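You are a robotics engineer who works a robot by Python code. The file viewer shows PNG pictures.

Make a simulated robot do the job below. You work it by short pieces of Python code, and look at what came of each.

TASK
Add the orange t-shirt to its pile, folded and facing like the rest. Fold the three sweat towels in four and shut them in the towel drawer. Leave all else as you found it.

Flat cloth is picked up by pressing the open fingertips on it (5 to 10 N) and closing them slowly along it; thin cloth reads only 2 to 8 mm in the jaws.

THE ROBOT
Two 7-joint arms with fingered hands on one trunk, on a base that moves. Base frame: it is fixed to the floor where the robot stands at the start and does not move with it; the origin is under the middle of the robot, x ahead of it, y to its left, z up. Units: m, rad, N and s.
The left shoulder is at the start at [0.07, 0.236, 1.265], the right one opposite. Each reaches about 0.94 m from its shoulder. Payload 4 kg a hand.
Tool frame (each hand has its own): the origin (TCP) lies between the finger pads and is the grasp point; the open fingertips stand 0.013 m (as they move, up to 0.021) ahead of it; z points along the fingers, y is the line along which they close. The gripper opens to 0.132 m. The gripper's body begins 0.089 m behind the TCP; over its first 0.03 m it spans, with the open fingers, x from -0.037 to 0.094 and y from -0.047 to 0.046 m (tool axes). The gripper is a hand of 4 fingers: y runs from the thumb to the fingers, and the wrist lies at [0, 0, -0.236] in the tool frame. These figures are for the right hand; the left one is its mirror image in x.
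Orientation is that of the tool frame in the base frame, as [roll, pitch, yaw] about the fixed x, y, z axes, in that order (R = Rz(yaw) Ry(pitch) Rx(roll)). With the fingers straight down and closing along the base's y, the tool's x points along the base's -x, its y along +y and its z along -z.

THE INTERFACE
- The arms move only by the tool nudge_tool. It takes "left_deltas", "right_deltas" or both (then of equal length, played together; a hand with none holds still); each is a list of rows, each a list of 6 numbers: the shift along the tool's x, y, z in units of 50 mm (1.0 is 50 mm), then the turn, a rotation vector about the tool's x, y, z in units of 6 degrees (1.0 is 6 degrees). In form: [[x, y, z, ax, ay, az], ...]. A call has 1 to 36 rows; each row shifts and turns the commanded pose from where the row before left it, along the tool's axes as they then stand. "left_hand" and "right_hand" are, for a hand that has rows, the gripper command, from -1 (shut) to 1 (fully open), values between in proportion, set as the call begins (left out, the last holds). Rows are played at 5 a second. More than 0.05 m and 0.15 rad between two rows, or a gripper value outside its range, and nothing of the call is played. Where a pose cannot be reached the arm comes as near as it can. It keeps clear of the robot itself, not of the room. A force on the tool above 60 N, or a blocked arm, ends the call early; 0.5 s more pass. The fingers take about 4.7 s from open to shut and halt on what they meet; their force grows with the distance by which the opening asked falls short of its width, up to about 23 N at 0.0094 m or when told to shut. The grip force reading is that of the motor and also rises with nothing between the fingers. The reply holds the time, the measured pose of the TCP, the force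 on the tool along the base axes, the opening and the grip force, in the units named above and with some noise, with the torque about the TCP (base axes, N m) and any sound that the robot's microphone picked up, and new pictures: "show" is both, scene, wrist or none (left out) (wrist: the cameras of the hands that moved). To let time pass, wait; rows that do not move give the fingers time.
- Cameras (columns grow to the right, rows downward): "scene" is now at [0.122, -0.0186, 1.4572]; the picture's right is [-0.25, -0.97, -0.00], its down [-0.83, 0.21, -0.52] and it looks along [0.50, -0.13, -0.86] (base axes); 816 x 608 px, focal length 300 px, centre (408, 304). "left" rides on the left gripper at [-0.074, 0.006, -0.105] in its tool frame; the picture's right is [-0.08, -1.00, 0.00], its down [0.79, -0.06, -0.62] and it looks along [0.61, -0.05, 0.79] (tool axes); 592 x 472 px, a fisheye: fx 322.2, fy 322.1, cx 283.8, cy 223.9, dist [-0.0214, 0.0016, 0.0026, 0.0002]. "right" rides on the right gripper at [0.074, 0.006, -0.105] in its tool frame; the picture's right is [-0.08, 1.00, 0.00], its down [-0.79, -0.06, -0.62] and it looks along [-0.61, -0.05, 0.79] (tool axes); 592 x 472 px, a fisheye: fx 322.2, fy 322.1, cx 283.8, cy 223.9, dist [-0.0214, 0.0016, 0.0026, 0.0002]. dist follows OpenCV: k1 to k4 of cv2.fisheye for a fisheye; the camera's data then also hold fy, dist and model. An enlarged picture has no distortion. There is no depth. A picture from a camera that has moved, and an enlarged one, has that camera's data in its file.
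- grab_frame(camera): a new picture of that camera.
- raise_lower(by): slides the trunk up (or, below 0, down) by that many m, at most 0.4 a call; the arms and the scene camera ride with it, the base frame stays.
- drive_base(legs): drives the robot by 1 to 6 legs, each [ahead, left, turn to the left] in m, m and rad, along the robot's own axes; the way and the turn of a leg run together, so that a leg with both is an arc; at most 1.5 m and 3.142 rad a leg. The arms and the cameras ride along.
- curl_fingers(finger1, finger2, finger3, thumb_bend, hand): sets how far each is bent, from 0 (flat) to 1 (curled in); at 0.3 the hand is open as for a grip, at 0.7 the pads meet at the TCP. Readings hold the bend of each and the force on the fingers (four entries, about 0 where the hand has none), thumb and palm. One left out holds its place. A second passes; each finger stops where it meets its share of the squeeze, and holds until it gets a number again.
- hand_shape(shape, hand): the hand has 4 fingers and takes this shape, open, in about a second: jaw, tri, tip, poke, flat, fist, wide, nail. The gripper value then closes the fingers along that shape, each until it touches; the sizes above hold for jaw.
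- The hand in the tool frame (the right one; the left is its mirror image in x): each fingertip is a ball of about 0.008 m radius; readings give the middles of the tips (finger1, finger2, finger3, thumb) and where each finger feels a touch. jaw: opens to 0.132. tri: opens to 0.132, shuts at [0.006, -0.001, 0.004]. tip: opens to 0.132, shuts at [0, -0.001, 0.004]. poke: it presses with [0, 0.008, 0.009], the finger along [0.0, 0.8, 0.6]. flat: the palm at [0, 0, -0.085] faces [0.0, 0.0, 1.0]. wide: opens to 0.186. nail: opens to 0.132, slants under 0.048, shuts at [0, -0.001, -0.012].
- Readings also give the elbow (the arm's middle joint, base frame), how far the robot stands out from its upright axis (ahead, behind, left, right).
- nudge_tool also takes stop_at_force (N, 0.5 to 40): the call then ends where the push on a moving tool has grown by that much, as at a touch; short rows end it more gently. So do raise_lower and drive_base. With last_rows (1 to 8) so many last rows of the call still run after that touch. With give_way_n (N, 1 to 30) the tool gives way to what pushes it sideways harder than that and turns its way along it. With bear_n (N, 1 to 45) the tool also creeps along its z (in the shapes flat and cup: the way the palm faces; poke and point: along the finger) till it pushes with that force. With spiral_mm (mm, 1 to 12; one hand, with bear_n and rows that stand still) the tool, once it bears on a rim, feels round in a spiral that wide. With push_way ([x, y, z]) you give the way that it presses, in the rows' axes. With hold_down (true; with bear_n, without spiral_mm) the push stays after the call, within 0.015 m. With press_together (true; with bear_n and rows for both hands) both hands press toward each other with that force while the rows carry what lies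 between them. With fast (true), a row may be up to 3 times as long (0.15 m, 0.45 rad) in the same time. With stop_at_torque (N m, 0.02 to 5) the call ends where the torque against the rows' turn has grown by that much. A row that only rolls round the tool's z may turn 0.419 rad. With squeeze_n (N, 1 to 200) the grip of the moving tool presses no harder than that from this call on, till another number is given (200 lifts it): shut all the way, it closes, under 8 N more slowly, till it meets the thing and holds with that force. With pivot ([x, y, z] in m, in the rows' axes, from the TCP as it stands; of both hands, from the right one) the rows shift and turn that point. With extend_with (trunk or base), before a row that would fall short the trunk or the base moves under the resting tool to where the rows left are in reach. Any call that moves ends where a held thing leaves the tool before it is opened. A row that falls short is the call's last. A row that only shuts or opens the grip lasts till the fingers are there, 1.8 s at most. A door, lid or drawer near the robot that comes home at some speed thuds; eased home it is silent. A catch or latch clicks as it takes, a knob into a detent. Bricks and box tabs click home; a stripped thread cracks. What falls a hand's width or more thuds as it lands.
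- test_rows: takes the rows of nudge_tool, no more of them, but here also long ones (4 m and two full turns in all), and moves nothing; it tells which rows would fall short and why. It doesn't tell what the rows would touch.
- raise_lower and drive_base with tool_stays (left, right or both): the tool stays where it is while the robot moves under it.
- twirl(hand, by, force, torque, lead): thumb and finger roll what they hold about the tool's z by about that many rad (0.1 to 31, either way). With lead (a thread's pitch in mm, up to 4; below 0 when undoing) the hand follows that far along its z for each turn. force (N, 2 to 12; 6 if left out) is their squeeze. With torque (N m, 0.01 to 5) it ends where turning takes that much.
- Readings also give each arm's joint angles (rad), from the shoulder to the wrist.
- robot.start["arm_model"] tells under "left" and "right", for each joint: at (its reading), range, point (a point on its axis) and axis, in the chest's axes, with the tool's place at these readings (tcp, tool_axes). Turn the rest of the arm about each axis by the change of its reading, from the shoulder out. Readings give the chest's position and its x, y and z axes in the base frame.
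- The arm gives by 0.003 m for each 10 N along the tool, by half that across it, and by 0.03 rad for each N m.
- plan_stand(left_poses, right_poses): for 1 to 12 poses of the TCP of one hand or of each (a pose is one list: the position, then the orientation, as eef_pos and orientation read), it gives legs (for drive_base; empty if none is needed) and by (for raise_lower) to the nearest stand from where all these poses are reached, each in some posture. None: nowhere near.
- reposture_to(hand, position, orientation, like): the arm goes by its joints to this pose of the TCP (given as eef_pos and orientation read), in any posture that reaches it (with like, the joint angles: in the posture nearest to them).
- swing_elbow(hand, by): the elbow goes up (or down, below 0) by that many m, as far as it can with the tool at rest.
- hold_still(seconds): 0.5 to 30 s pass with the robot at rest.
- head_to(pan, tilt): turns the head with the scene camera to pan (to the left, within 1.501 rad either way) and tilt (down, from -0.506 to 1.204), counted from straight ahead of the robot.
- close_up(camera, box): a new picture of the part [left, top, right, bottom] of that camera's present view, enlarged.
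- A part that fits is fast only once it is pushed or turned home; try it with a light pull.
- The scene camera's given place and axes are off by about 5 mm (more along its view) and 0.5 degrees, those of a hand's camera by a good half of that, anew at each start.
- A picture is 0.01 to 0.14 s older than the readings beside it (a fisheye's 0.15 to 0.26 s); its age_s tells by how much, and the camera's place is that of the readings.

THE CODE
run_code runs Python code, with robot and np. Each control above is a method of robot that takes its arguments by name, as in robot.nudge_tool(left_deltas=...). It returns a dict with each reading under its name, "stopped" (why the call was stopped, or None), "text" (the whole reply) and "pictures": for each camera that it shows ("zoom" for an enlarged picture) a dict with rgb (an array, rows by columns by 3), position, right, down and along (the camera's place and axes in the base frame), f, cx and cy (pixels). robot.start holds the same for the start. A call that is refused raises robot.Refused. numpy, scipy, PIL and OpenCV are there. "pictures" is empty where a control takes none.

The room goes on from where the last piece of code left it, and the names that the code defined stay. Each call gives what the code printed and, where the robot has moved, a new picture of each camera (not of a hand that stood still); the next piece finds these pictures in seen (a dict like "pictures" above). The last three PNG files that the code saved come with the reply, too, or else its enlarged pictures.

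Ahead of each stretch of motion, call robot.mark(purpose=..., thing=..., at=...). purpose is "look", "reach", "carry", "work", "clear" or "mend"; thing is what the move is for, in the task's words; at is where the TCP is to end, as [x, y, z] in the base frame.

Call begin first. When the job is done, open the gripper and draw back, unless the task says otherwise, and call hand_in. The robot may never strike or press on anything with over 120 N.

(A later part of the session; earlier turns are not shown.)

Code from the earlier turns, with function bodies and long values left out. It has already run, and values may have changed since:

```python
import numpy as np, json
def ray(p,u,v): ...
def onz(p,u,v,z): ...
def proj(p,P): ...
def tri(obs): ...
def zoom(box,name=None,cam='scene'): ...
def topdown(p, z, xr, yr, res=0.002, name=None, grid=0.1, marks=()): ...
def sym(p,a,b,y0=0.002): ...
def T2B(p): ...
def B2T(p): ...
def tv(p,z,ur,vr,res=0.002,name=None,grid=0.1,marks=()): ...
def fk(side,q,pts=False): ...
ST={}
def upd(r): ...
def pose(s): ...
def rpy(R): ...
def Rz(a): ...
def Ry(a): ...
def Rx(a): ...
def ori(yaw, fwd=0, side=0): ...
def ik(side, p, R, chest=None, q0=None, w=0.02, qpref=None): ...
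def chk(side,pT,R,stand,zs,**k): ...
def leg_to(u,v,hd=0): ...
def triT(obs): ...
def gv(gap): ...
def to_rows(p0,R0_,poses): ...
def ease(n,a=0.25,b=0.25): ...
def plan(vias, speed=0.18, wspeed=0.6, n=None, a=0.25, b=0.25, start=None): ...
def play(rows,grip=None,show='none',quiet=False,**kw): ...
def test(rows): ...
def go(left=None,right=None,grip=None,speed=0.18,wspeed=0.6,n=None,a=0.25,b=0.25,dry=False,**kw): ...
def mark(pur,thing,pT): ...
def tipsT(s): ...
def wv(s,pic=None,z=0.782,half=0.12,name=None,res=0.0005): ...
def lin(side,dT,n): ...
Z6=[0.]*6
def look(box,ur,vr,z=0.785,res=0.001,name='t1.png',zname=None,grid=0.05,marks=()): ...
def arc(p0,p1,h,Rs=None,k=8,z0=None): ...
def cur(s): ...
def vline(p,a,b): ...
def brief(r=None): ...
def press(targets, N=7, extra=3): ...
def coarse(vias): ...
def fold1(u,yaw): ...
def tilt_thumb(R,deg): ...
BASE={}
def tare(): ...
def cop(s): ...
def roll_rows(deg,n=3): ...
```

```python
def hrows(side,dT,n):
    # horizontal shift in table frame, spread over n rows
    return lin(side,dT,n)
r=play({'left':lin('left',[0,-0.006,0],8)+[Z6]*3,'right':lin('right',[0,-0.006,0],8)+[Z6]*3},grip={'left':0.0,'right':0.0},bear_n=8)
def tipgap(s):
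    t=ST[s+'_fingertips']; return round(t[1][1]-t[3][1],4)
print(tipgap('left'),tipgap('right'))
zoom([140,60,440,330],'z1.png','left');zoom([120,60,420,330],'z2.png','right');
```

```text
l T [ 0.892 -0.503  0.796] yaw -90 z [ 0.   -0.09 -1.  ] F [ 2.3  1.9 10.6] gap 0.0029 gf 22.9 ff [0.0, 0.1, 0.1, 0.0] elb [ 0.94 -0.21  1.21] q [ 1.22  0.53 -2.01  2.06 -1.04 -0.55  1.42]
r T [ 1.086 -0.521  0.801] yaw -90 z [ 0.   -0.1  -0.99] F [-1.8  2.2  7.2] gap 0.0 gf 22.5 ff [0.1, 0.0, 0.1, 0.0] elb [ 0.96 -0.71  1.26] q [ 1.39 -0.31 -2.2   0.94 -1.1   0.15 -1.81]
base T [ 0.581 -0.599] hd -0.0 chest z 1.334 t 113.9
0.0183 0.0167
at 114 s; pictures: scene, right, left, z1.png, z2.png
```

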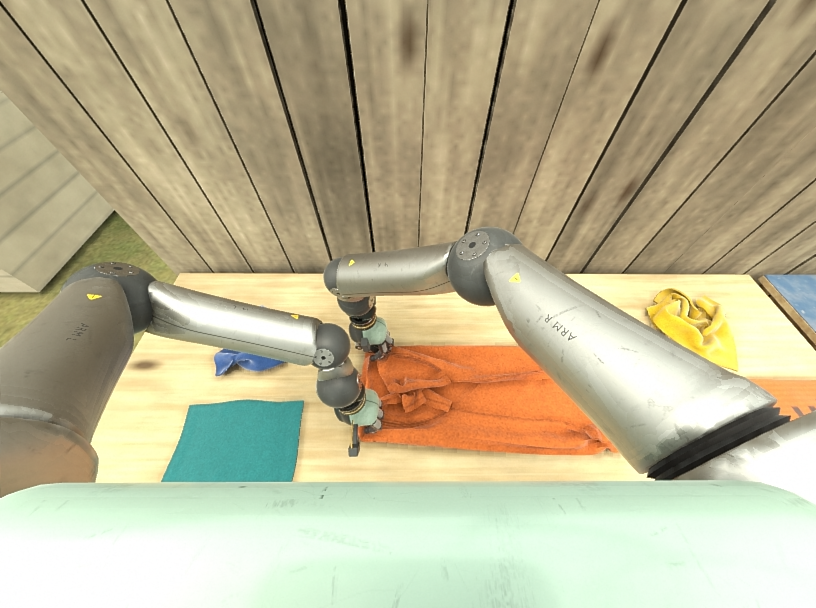

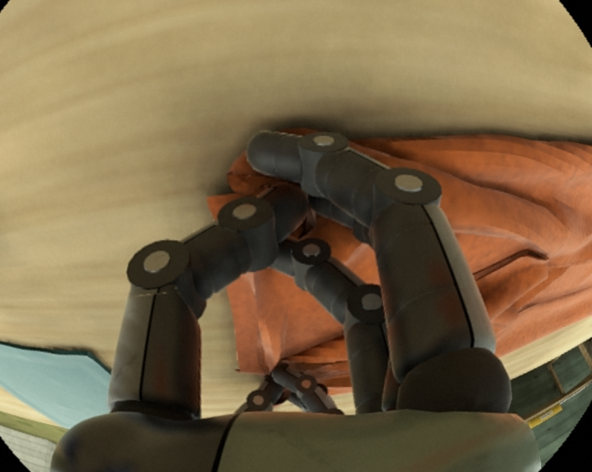

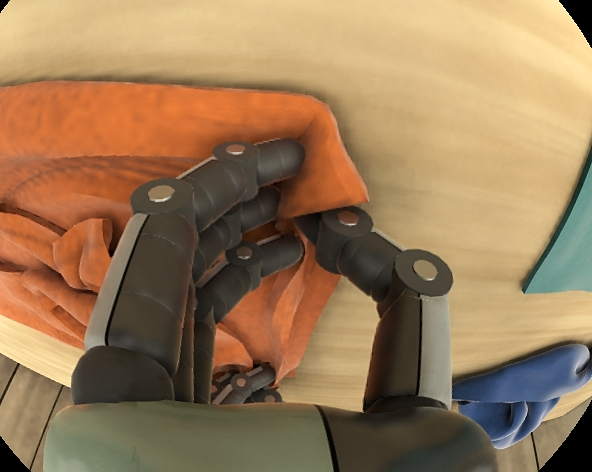

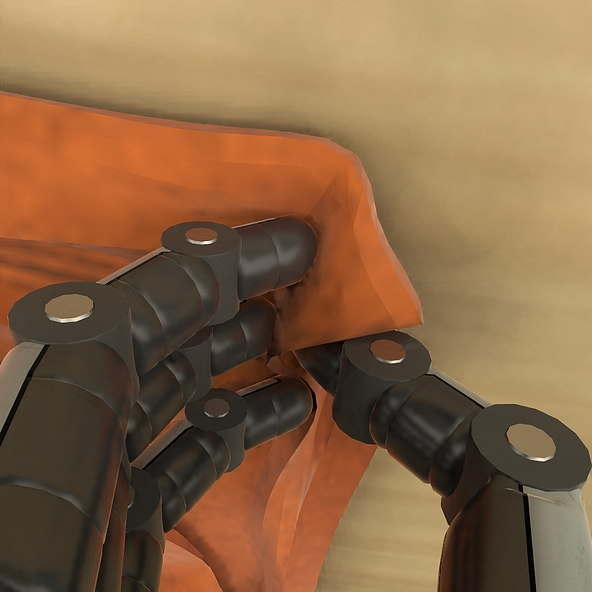

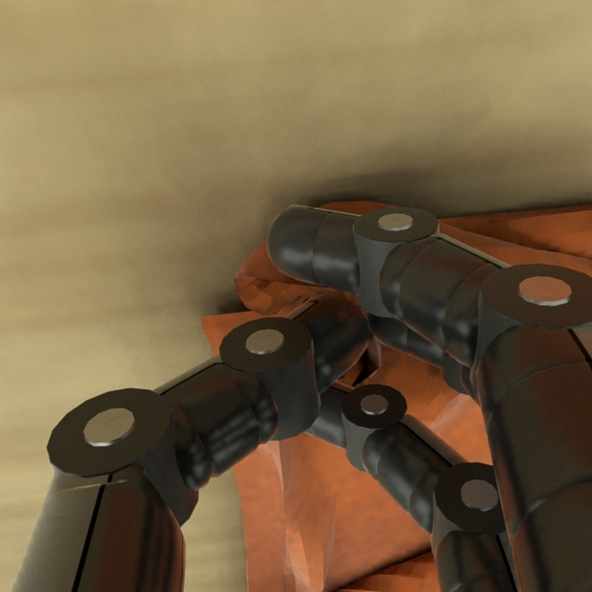

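```python
mark('work','orange t-shirt',[0.867,-1.065,0.815])
def up1(u0,u1,v0,z0,yaw): return [([u0,v0-0.012,z0+0.06],ori(yaw)),([(u0+u1)/2,v0-0.055,z0+0.145],None),([u1,v0-0.125,z0+0.215],None)]
rows,_=plan({'left':up1(0.889,0.879,-0.503,0.797,-90),'right':up1(1.086,1.078,-0.518,0.801,270)},speed=0.13)
t_=test(rows)
if 'every row is in reach' in t_['text']:
    r=play(rows); print(tipgap('left'),tipgap('right')); zoom([320,280,660,480],'z1.png')
```

```text
TEST 13 rows: every row is in reach
left fingertips at the last pose, as now bent (base frame): [[0.93, -0.513, 1.005], [0.953, -0.517, 1.003], [0.975, -0.504, 1.006], [0.951, -0.499, 1.006]]
right fingertips at the last pose, as now bent (base frame): [[1.176, -0.495, 1.013], [1.156, -0.519, 1.01], [1.13, -0.496, 1.013], [1.154, -0.502, 1.015]]
l T [ 0.879 -0.63   1.009] yaw -90 z [ 0.  0. -1.] F [ 3.5 -0.7 -0.2] gap 0.0024 gf 23.4 ff [0.0, 0.0, 0.1, 0.0] elb [ 0.98 -0.39  1.43] q [ 1.87  0.01 -1.84  2.21 -1.19  0.08  2.17]
r T [ 1.078 -0.646  1.013] yaw -90 z [-0.01  0.   -1.  ] F [-3.6 -0.  -0.3] gap 0.0 gf 22.4 ff [0.0, 0.0, 0.0, 0.0] elb [ 0.98 -0.9   1.42] q [ 1.86  0.26 -1.98  1.75 -1.2   0.22 -1.68]
base T [ 0.581 -0.599] hd -0.0 chest z 1.3335 t 116.8
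0.0201 0.0116
at 117 s; pictures: scene, right, left, z1.png
```

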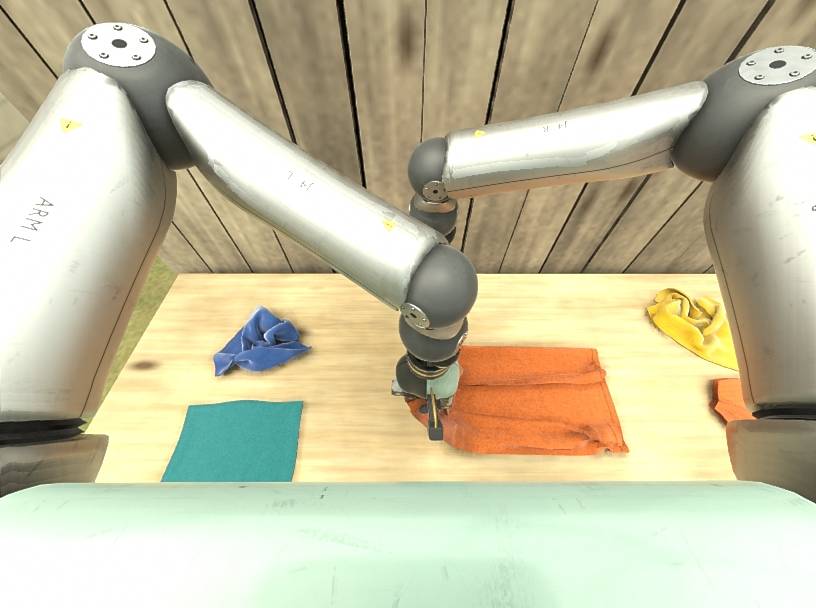

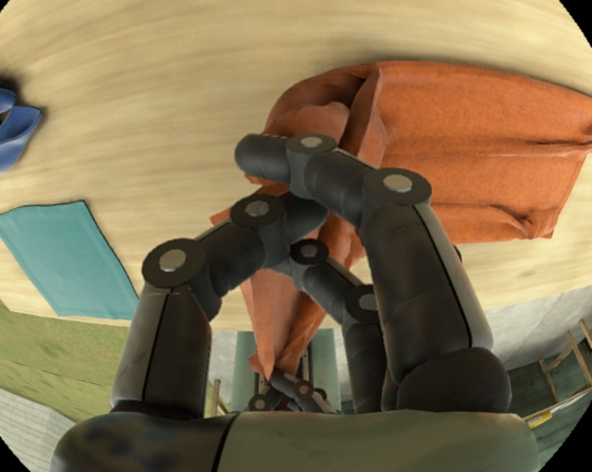

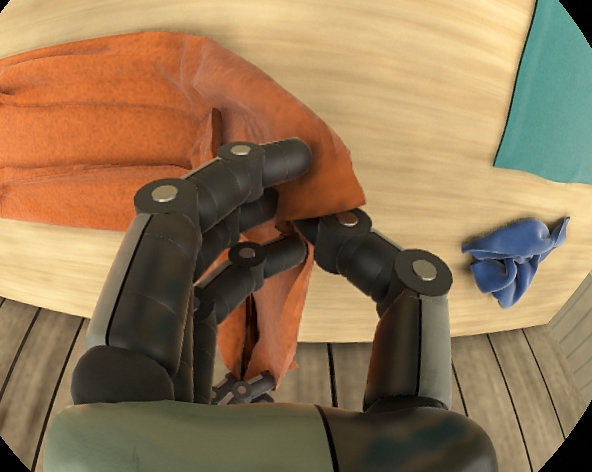

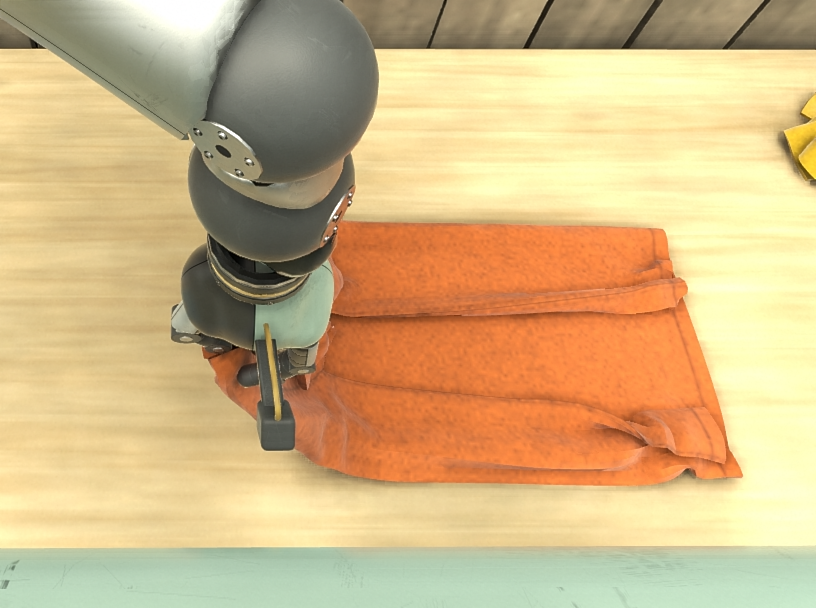

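```python
r=go(left=[([0.879,-0.645,1.026],None)],right=[([1.072,-0.66,1.026],None)],n=3)
look(None,(0.78,1.2),(-1.2,-0.6),z=0.787,res=0.001)
```

```text
l T [ 0.879 -0.645  1.026] yaw -90 z [ 0.  0. -1.] F [ 2.3 -0.6 -0.5] gap 0.0024 gf 23.4 ff [0.1, 0.1, 0.0, 0.1] elb [ 0.98 -0.4   1.44] q [ 1.89 -0.01 -1.79  2.18 -1.21  0.14  2.18]
r T [ 1.073 -0.661  1.026] yaw -90 z [-0.01  0.   -1.  ] F [-2.3  0.2  0. ] gap 0.0 gf 23.2 ff [0.0, 0.1, 0.0, 0.1] elb [ 0.97 -0.92  1.43] q [ 1.89  0.31 -1.96  1.81 -1.22  0.23 -1.67]
base T [ 0.581 -0.599] hd -0.0 chest z 1.3335 t 119.1
at 119 s; pictures: scene, right, left, t1.png
```

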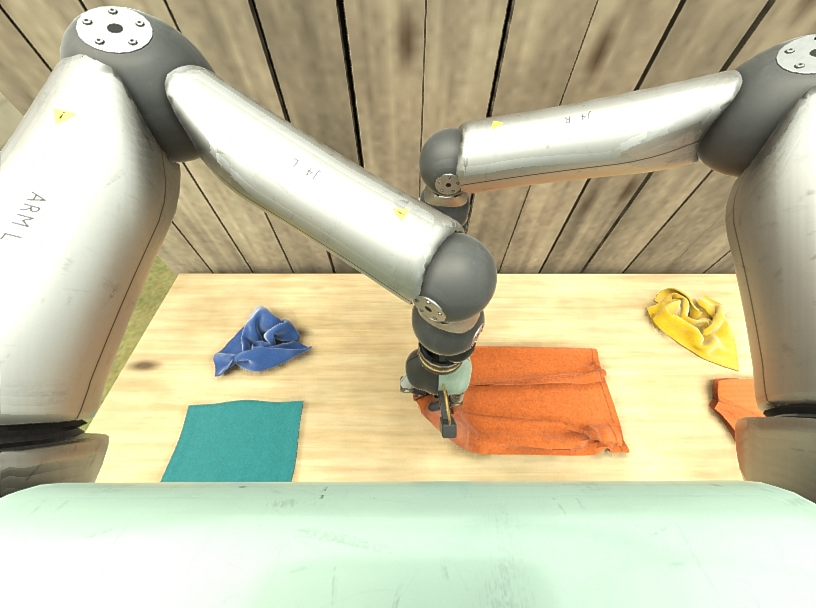

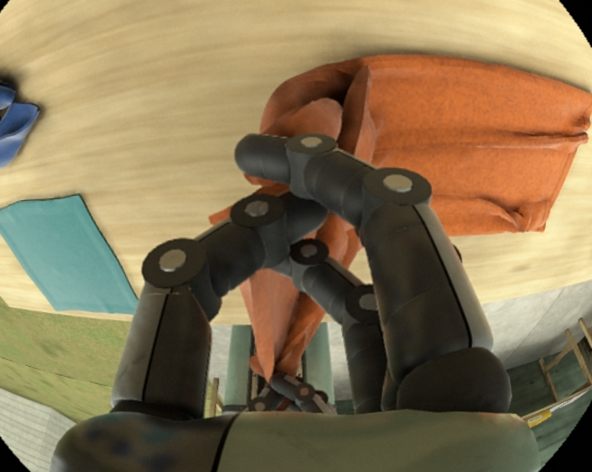

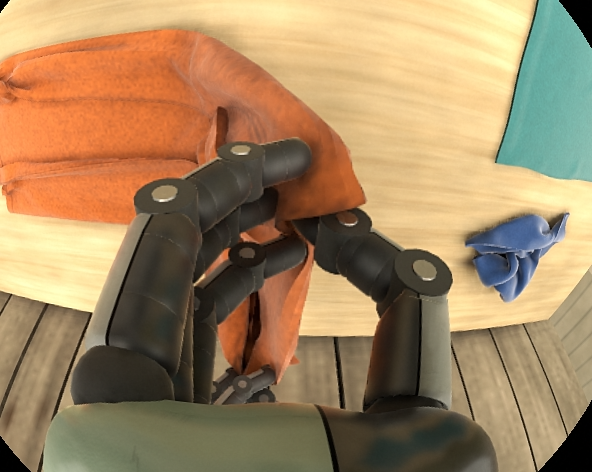

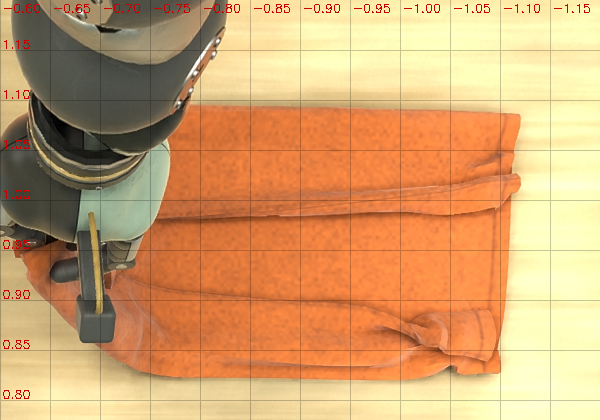

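```python
r=robot.drive_base(legs=[leg_to(0.572,-0.885)]); brief(r)
EL=[0.862,-1.045,0.822];ER=[1.054,-1.055,0.826]
cl,cr=cur('left'),cur('right')
def down1(c,E): return [([(c[0]+E[0])/2,c[1]+(E[1]-c[1])*0.5,c[2]+(E[2]-c[2])*0.36],None),([E[0],c[1]+(E[1]-c[1])*0.85,c[2]+(E[2]-c[2])*0.72],None),(E,None)]
rows,_=plan({'left':down1(cl,EL),'right':down1(cr,ER)},speed=0.12)
t_=test(rows)
if 'every row is in reach' in t_['text']:
    r=play(rows); print(tipgap('left'),tipgap('right')); look(None,(0.78,1.2),(-1.2,-0.65),z=0.793,res=0.0007,zname='z1.png')
```

```text
l T [ 0.87  -0.93   1.026] yaw -90 z [-0.  0. -1.] F [ 2.2 -0.4 -0.2] gap 0.0024 gf 22.8 ff [0.0, 0.0, 0.1, 0.0] elb [ 0.97 -0.68  1.44] q [ 1.89 -0.01 -1.79  2.18 -1.21  0.13  2.18]
r T [ 1.064 -0.946  1.026] yaw -90 z [-0.01  0.   -1.  ] F [-2.2 -0.1 -0.1] gap 0.0 gf 22.8 ff [0.1, 0.1, 0.1, 0.0] elb [ 0.97 -1.2   1.43] q [ 1.89  0.31 -1.96  1.8  -1.22  0.23 -1.67]
base T [ 0.571 -0.884] hd 0.1 chest z 1.3334 t 122.0
TEST 13 rows: every row is in reach
left fingertips at the last pose, as now bent (base frame): [[0.966, -0.924, 0.819], [0.99, -0.931, 0.816], [1.011, -0.915, 0.821], [0.987, -0.911, 0.82]]
right fingertips at the last pose, as now bent (base frame): [[1.203, -0.899, 0.826], [1.183, -0.93, 0.819], [1.157, -0.903, 0.825], [1.182, -0.918, 0.829]]
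l T [ 0.862 -1.044  0.822] yaw -90 z [ 0.  0. -1.] F [ 1.6 -0.4  1.7] gap 0.0024 gf 22.9 ff [0.0, 0.0, 0.0, 0.1] elb [ 0.94 -0.79  1.24] q [ 1.31 -0.35 -2.    1.5  -1.22 -0.22  1.87]
r T [ 1.054 -1.055  0.826] yaw -90 z [-0.01  0.   -1.  ] F [-1.7 -0.3  0.9] gap 0.0 gf 22.7 ff [0.1, 0.1, 0.0, 0.0] elb [ 0.95 -1.26  1.3 ] q [ 1.53  0.5  -2.16  1.69 -0.97 -0.1  -1.98]
base T [ 0.571 -0.883] hd 0.1 chest z 1.3327 t 125.8
0.0201 0.0116
at 127 s; pictures: scene, right, left, z1.png, t1.png
```

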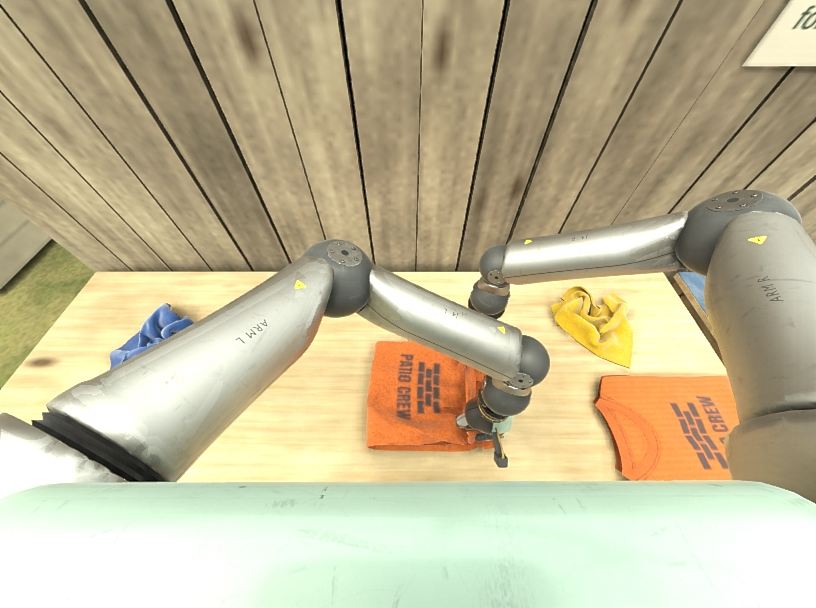

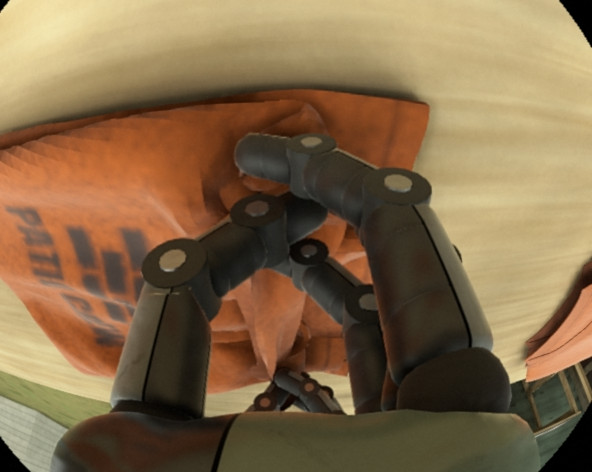

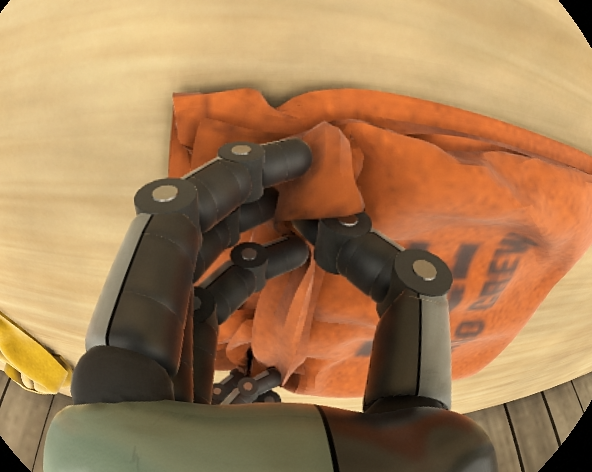

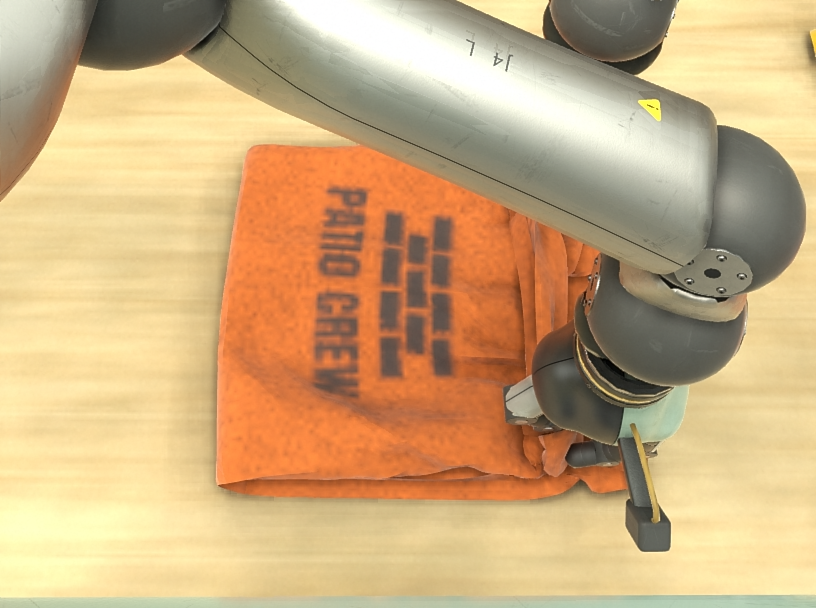

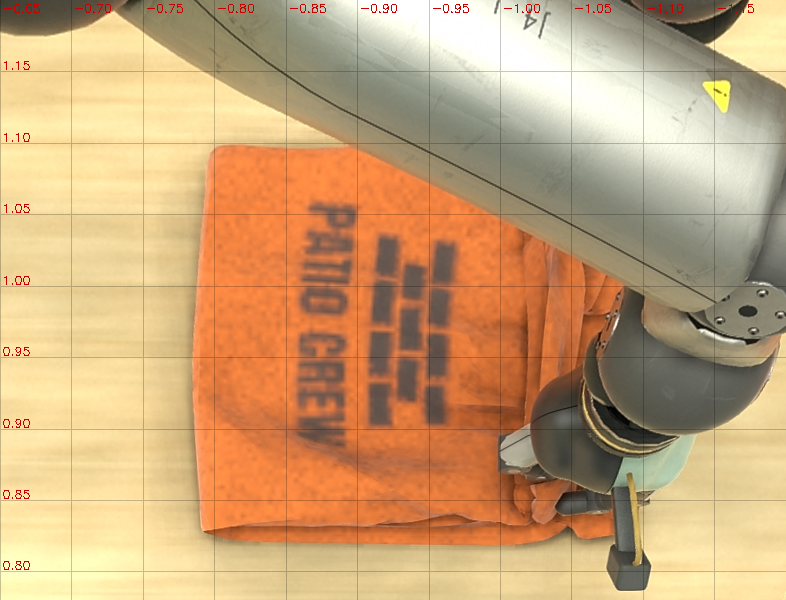

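```python
mark('clear','orange t-shirt',[0.862,-1.06,0.87])
r=play({'left':lin('left',[0,-0.016,0.002],7),'right':lin('right',[0,-0.016,0.002],7)},grip={'left':0.036,'right':0.036},quiet=True)
r=go(left=[([0.862,-1.075,0.84],None),([0.862,-1.085,0.875],None)],right=[([1.054,-1.085,0.844],None),([1.054,-1.095,0.88],None)],speed=0.1)
def wpic(s): return robot.grab_frame(camera=s)['pictures'][s]
pl_,pr_=wpic('left'),wpic('right')
tv(pl_,0.797,(0.79,1.13),(-1.2,-0.9),0.0005,'t1.png',grid=0.05);tv(pr_,0.797,(0.79,1.13),(-1.2,-0.9),0.0005,'t2.png',grid=0.05);
zoom([400,320,560,470],'z1.png');
```

```text
| left hand out of reach, approached as far as the arm can: row 2 (row 2: the arm would meet the robot's body; short by 0.017 m and 0.0 rad)
l T [ 0.862 -1.069  0.832] yaw -90 z [ 0.  0. -1.] F [-0.1 -0.1  0.2] gap 0.035 gf 0.0 ff [0.1, 0.0, 0.1, 0.0] elb [ 0.93 -0.81  1.24] q [ 1.29 -0.4  -1.96  1.42 -1.26 -0.22  1.84]
r T [ 1.055 -1.088  0.849] yaw -90 z [-0.01  0.   -1.  ] F [0. 0. 0.] gap 0.0365 gf 0.1 ff [0.1, 0.0, 0.0, 0.0] elb [ 0.94 -1.29  1.32] q [ 1.59  0.6  -2.17  1.75 -0.99 -0.08 -2.02]
base T [ 0.571 -0.883] hd 0.1 chest z 1.3341 t 131.1
at 131 s; pictures: scene, right, left, t1.png, t2.png, z1.png
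```

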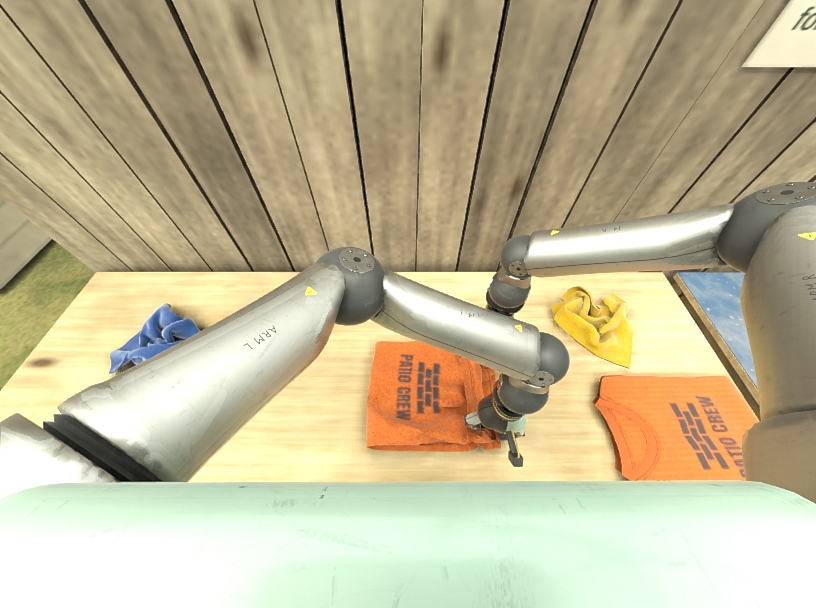

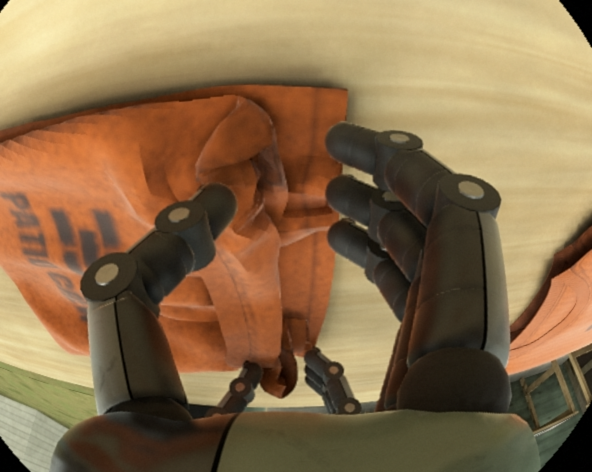

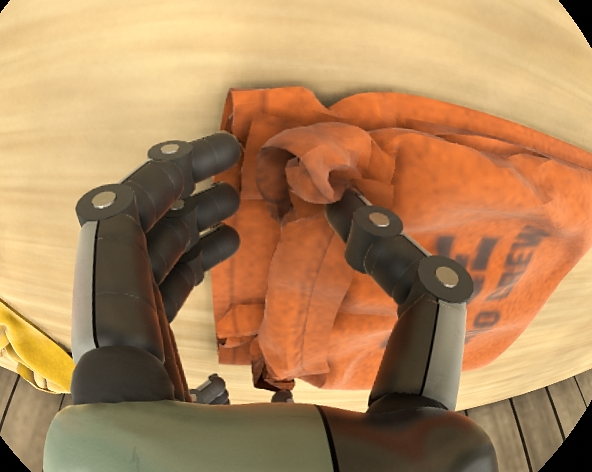

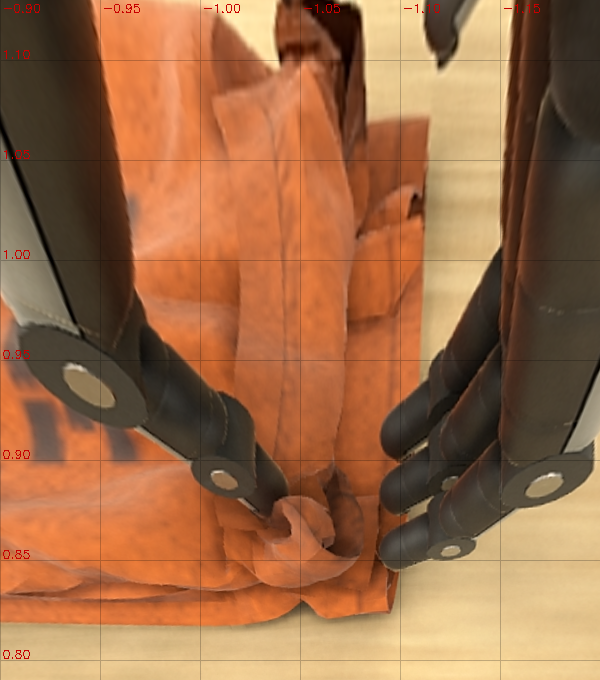

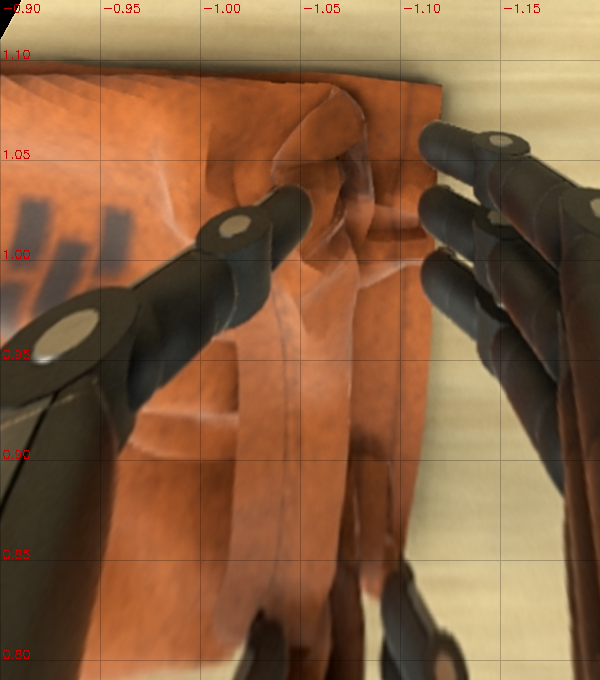

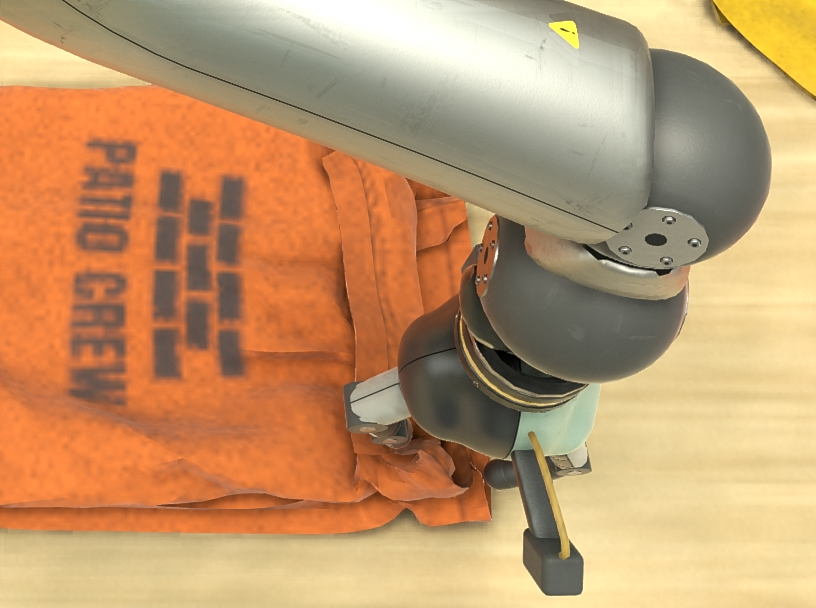

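```python
mark('reach','orange t-shirt',[0.865,-0.822,0.805])
V={'left':[([0.866,-1.06,0.87],None),([0.866,-0.98,0.89],None),([0.866,-0.87,0.875],None),([0.864,-0.822,0.84],tilt_thumb(ori(-90),1.0))],
   'right':[([1.055,-1.078,0.88],None),([1.056,-0.99,0.895],None),([1.06,-0.88,0.88],None),([1.064,-0.83,0.845],tilt_thumb(ori(270),1.0))]}
rows,_=plan(V)
t_=test(rows)
if 'every row is in reach' in t_['text']:
    r=play(rows,grip={'left':0.046,'right':0.046})
    for s in('left','right'): wv(s,wpic(s),z=0.797,half=0.09)
    look(None,(0.78,1.2),(-1.2,-0.65),z=0.795,res=0.0007)
```

```text
TEST 11 rows: every row is in reach
left fingertips at the last pose, as now bent (base frame): [[0.943, -0.733, 0.835], [0.965, -0.73, 0.835], [0.988, -0.727, 0.835], [0.959, -0.677, 0.835]]
right fingertips at the last pose, as now bent (base frame): [[1.188, -0.71, 0.84], [1.165, -0.713, 0.839], [1.142, -0.715, 0.84], [1.158, -0.659, 0.841]]
l T [ 0.864 -0.822  0.84 ] yaw -90 z [-0.   -0.02 -1.  ] F [ 0.1 -0.3  0.1] gap 0.0447 gf 0.0 ff [0.0, 0.0, 0.0, 0.0] elb [ 0.98 -0.58  1.27] q [ 1.44  0.26 -2.13  2.15 -1.1  -0.42  1.82]
r T [ 1.065 -0.83   0.844] yaw -90 z [ 0.01 -0.02 -1.  ] F [0.2 0.1 0.4] gap 0.0458 gf 0.1 ff [0.1, 0.0, 0.0, 0.0] elb [ 0.98 -1.06  1.29] q [ 1.48 -0.08 -2.05  1.3  -1.11  0.02 -1.74]
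base T [ 0.571 -0.883] hd 0.1 chest z 1.3329 t 134.5
at 134 s; pictures: scene, right, left, left_td.png, right_td.png, t1.png
```

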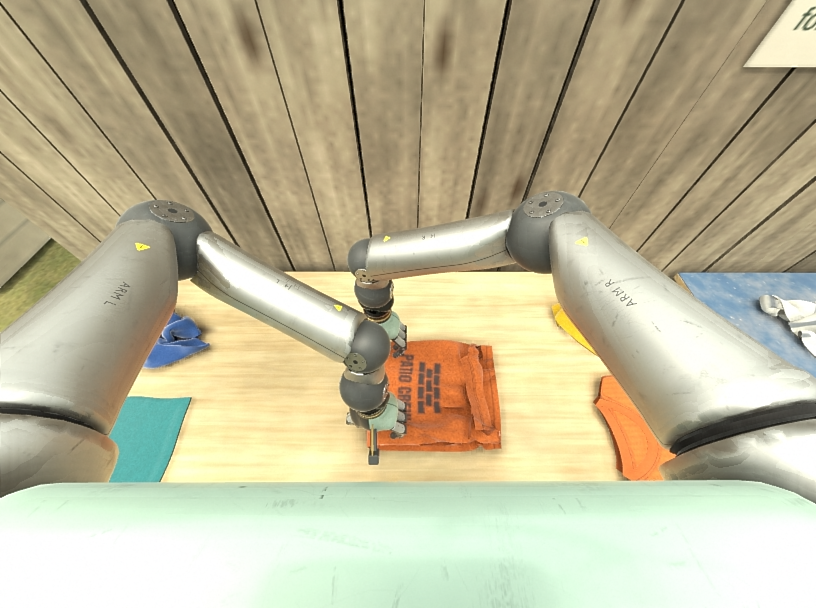

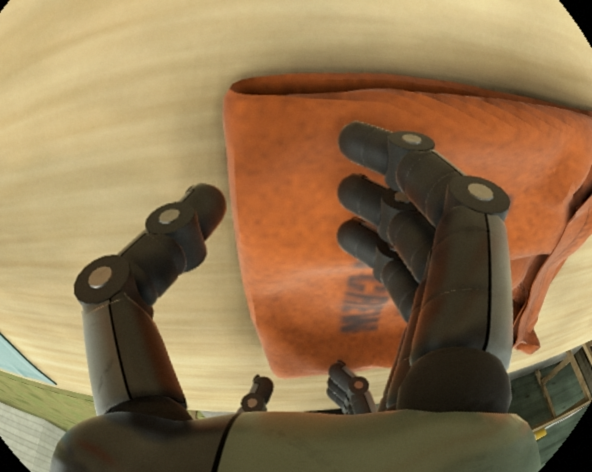

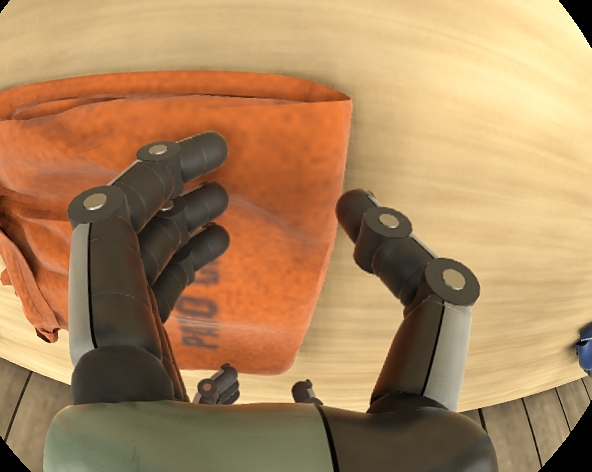

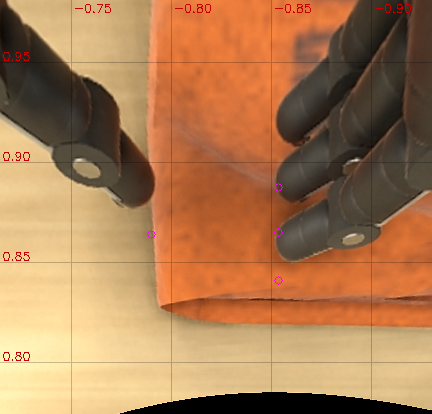

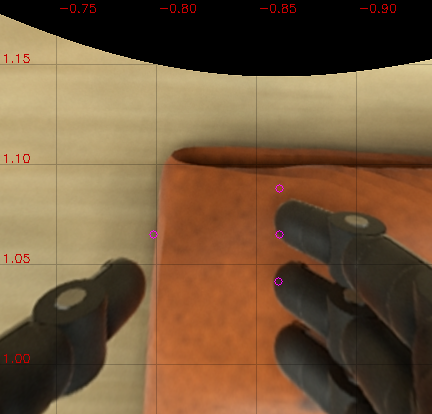

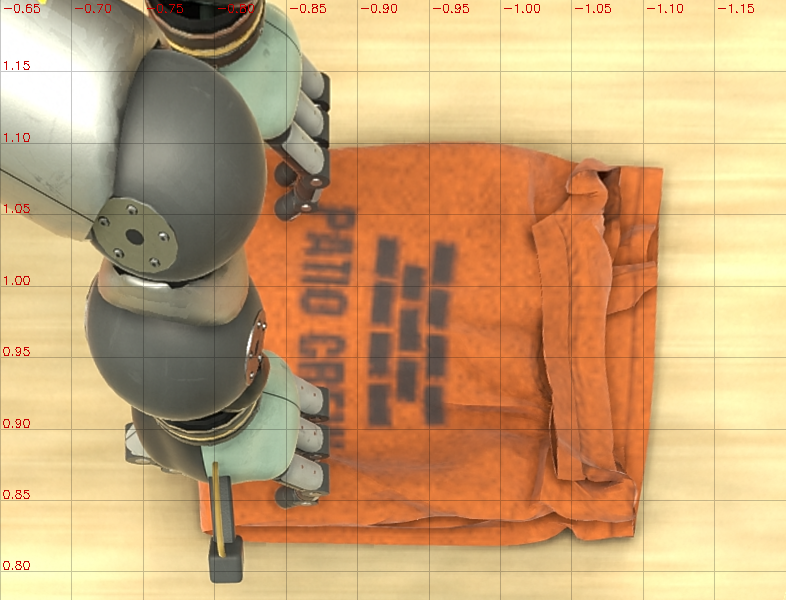

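```python
tare()
press({'left':[0.866,-0.832,0.808],'right':[1.066,-0.845,0.812]},N=8);
print(cop('left'),cop('right'))
```

```text
l T [ 0.866 -0.832  0.802] yaw -90 z [-0.   -0.02 -1.  ] F [0.4 0.8 6.3] gap 0.0455 gf 0.1 ff [0.0, 0.0, 0.0, 0.0] elb [ 0.97 -0.59  1.24] q [ 1.36  0.23 -2.16  2.03 -1.04 -0.46  1.73]
r T [ 1.065 -0.844  0.806] yaw -90 z [ 0.   -0.02 -1.  ] F [-0.5  0.7  7.7] gap 0.0455 gf 0.1 ff [0.1, 0.0, 0.0, 0.0] elb [ 0.98 -1.07  1.26] q [ 1.42 -0.07 -2.1   1.24 -1.05  0.   -1.78]
base T [ 0.571 -0.883] hd 0.1 chest z 1.3331 t 139.1
(-0.005551473276333938, 0.014225503579075855, 6.224971571270347) (0.008443400763879633, 0.019614726206769226, 7.315189431781361)
at 139 s; pictures: scene, right, left
```

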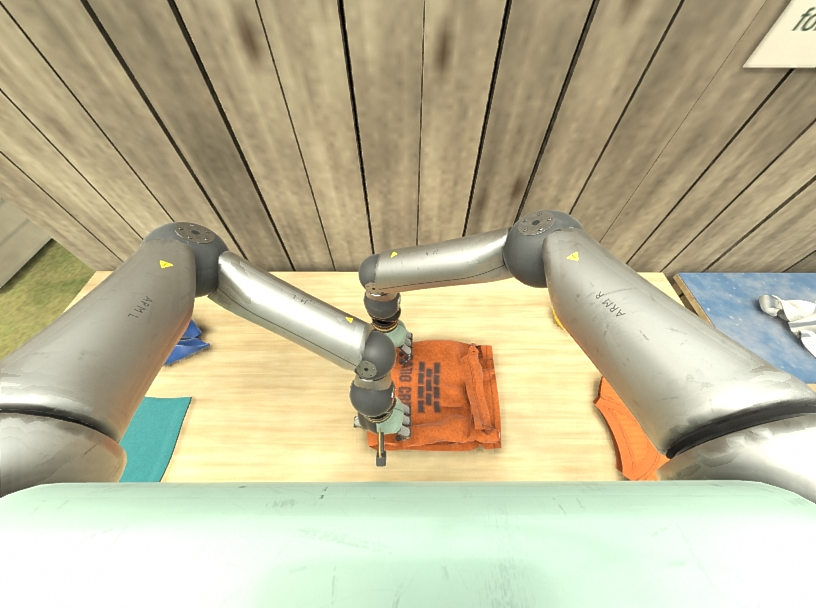

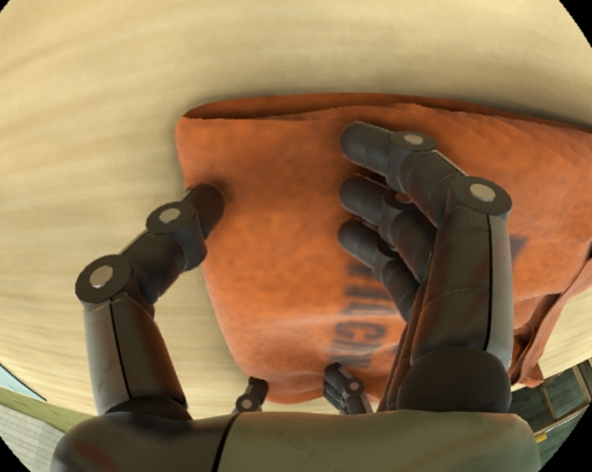

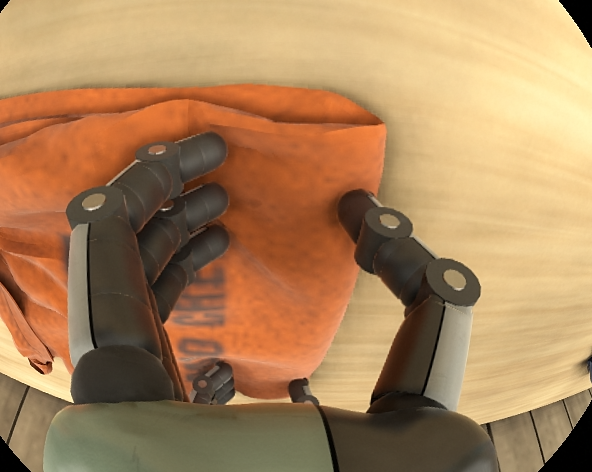

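```python
r=play({'left':roll_rows(1.5,2)+[Z6],'right':roll_rows(2.0,2)+[Z6]},bear_n=8,quiet=True)
print(cop('left'),cop('right'))
r=play({'left':lin('left',[0,-0.008,0],8)+[Z6]*3,'right':lin('right',[0,-0.008,0],8)+[Z6]*3},grip={'left':0.0,'right':0.0},bear_n=8)
print(tipgap('left'),tipgap('right'))
zoom([140,60,440,330],'z1.png','left');zoom([120,60,420,330],'z2.png','right');
```

```text
(-0.007874320238011325, 0.007784489118044932, 6.7409164643467205) (0.008855232640562665, 0.0026875975273557393, 6.259953716355447)
l T [ 0.867 -0.843  0.802] yaw -90 z [-0.   -0.05 -1.  ] F [ 0.4 -3.3 10.2] gap 0.0141 gf 4.0 ff [0.0, 0.0, 0.0, 0.1] elb [ 0.97 -0.59  1.24] q [ 1.35  0.23 -2.14  2.03 -1.03 -0.47  1.71]
r T [ 1.066 -0.855  0.806] yaw -90 z [ 0.01 -0.06 -1.  ] F [-0.6 -3.  10.2] gap 0.0136 gf 7.5 ff [0.0, 0.0, 0.0, 0.0] elb [ 0.98 -1.06  1.27] q [ 1.42 -0.09 -2.11  1.23 -1.09  0.   -1.78]
base T [ 0.571 -0.884] hd 0.1 chest z 1.3332 t 143.2
0.0396 0.0352
at 144 s; pictures: scene, right, left, z1.png, z2.png
```

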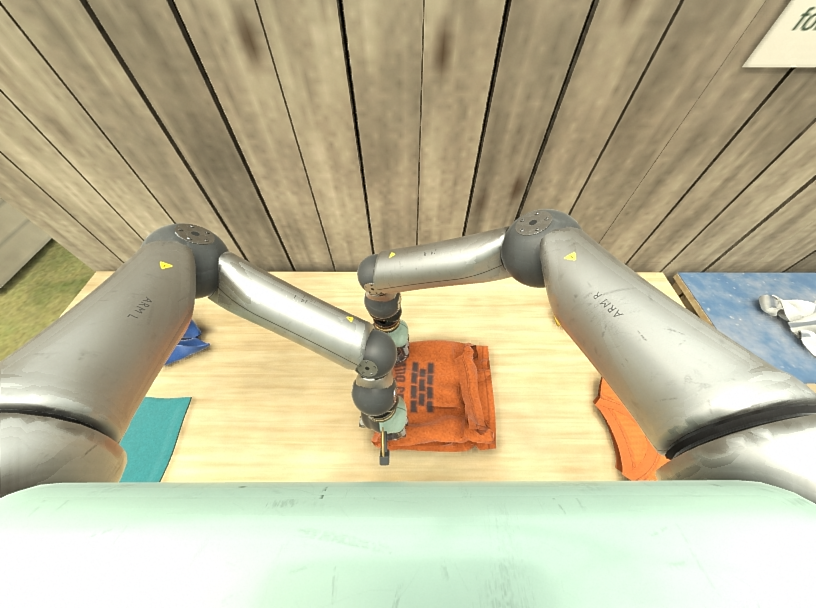

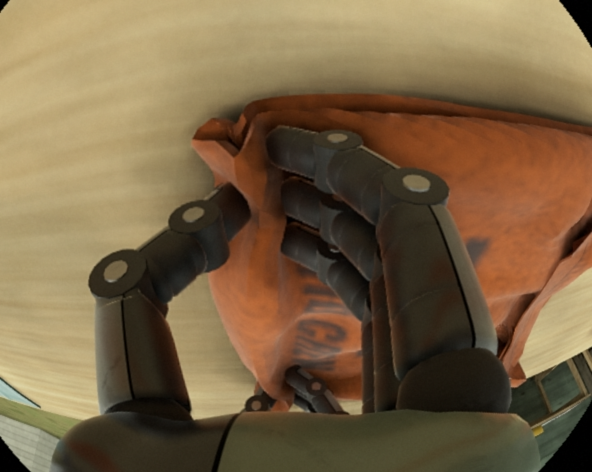

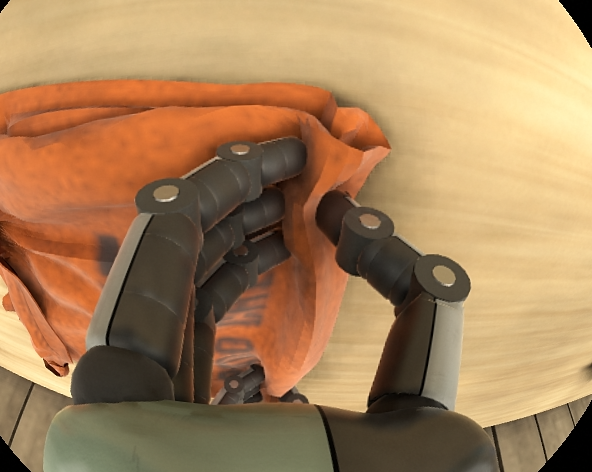

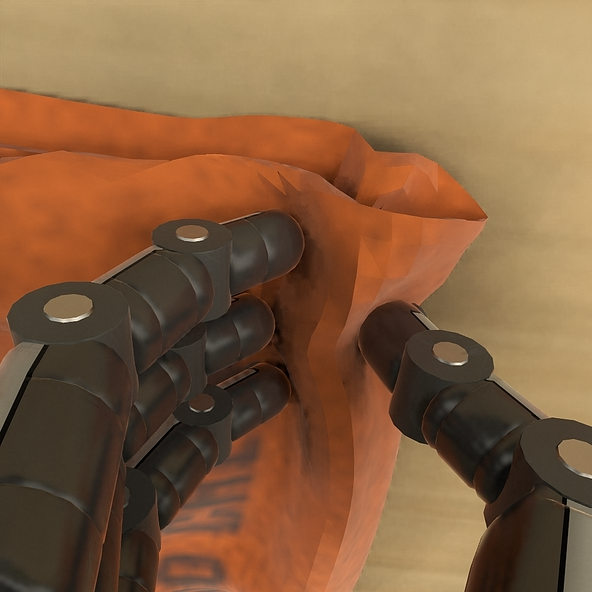

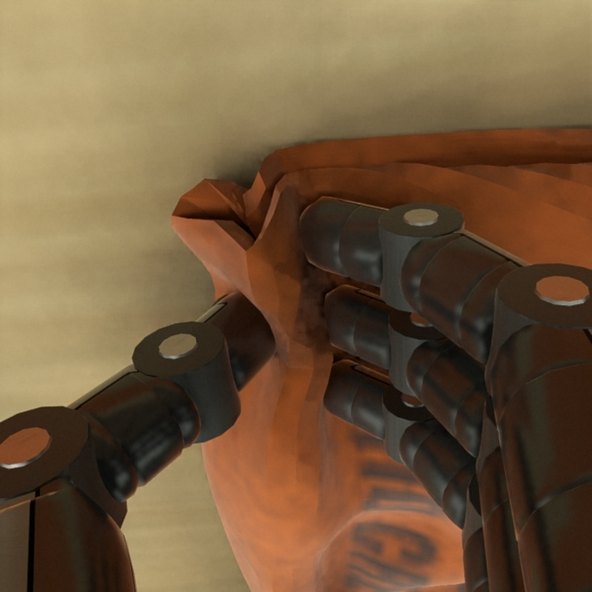

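```python
mark('carry','orange t-shirt',[0.867,-0.92,1.19])
r=play({'left':[Z6]*4,'right':[Z6]*4}); print(tipgap('left'),tipgap('right'))
V={'left':[([0.868,-0.852,0.86],None),([0.868,-0.885,0.97],ori(-90)),([0.868,-0.925,1.06],None)],
   'right':[([1.065,-0.862,0.864],None),([1.065,-0.89,0.974],ori(270)),([1.065,-0.925,1.064],None)]}
rows,_=plan(V,speed=0.14)
t_=test(rows)
if 'every row is in reach' in t_['text']:
    r=play(rows); print(tipgap('left'),tipgap('right'))
```

```text
l T [ 0.867 -0.842  0.802] yaw -90 z [-0.   -0.05 -1.  ] F [ 1.2 -2.2  7.6] gap 0.0112 gf 22.8 ff [0.1, 0.0, 0.0, 0.1] elb [ 0.97 -0.59  1.24] q [ 1.35  0.23 -2.15  2.02 -1.03 -0.47  1.71]
r T [ 1.066 -0.854  0.806] yaw -90 z [ 0.   -0.06 -1.  ] F [-0.6 -1.2  7.8] gap 0.0114 gf 23.0 ff [0.0, 0.0, 0.0, 0.1] elb [ 0.98 -1.06  1.27] q [ 1.42 -0.08 -2.11  1.23 -1.08  0.   -1.78]
base T [ 0.571 -0.883] hd 0.1 chest z 1.3332 t 146.0
0.0285 0.0264
TEST 13 rows: every row is in reach
left fingertips at the last pose, as now bent (base frame): [[0.955, -0.806, 1.053], [0.978, -0.81, 1.053], [1.0, -0.801, 1.052], [0.975, -0.783, 1.055]]
right fingertips at the last pose, as now bent (base frame): [[1.198, -0.78, 1.057], [1.175, -0.786, 1.056], [1.152, -0.787, 1.056], [1.172, -0.76, 1.059]]
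l T [ 0.867 -0.924  1.057] yaw -90 z [ 0.  0. -1.] F [ 2.1 -0.4 -0.7] gap 0.0106 gf 22.7 ff [0.0, 0.0, 0.0, 0.0] elb [ 0.96 -0.67  1.47] q [ 1.99  0.01 -1.75  2.22 -1.18  0.23  2.21]
r T [ 1.065 -0.926  1.061] yaw -90 z [-0.  0. -1.] F [-1.7 -0.2 -0.5] gap 0.011 gf 23.5 ff [0.0, 0.0, 0.1, 0.1] elb [ 0.96 -1.18  1.45] q [ 1.96  0.27 -1.94  1.79 -1.23  0.3  -1.64]
base T [ 0.571 -0.883] hd 0.1 chest z 1.3334 t 149.5
0.0261 0.0262
at 150 s; pictures: scene, right, left
```

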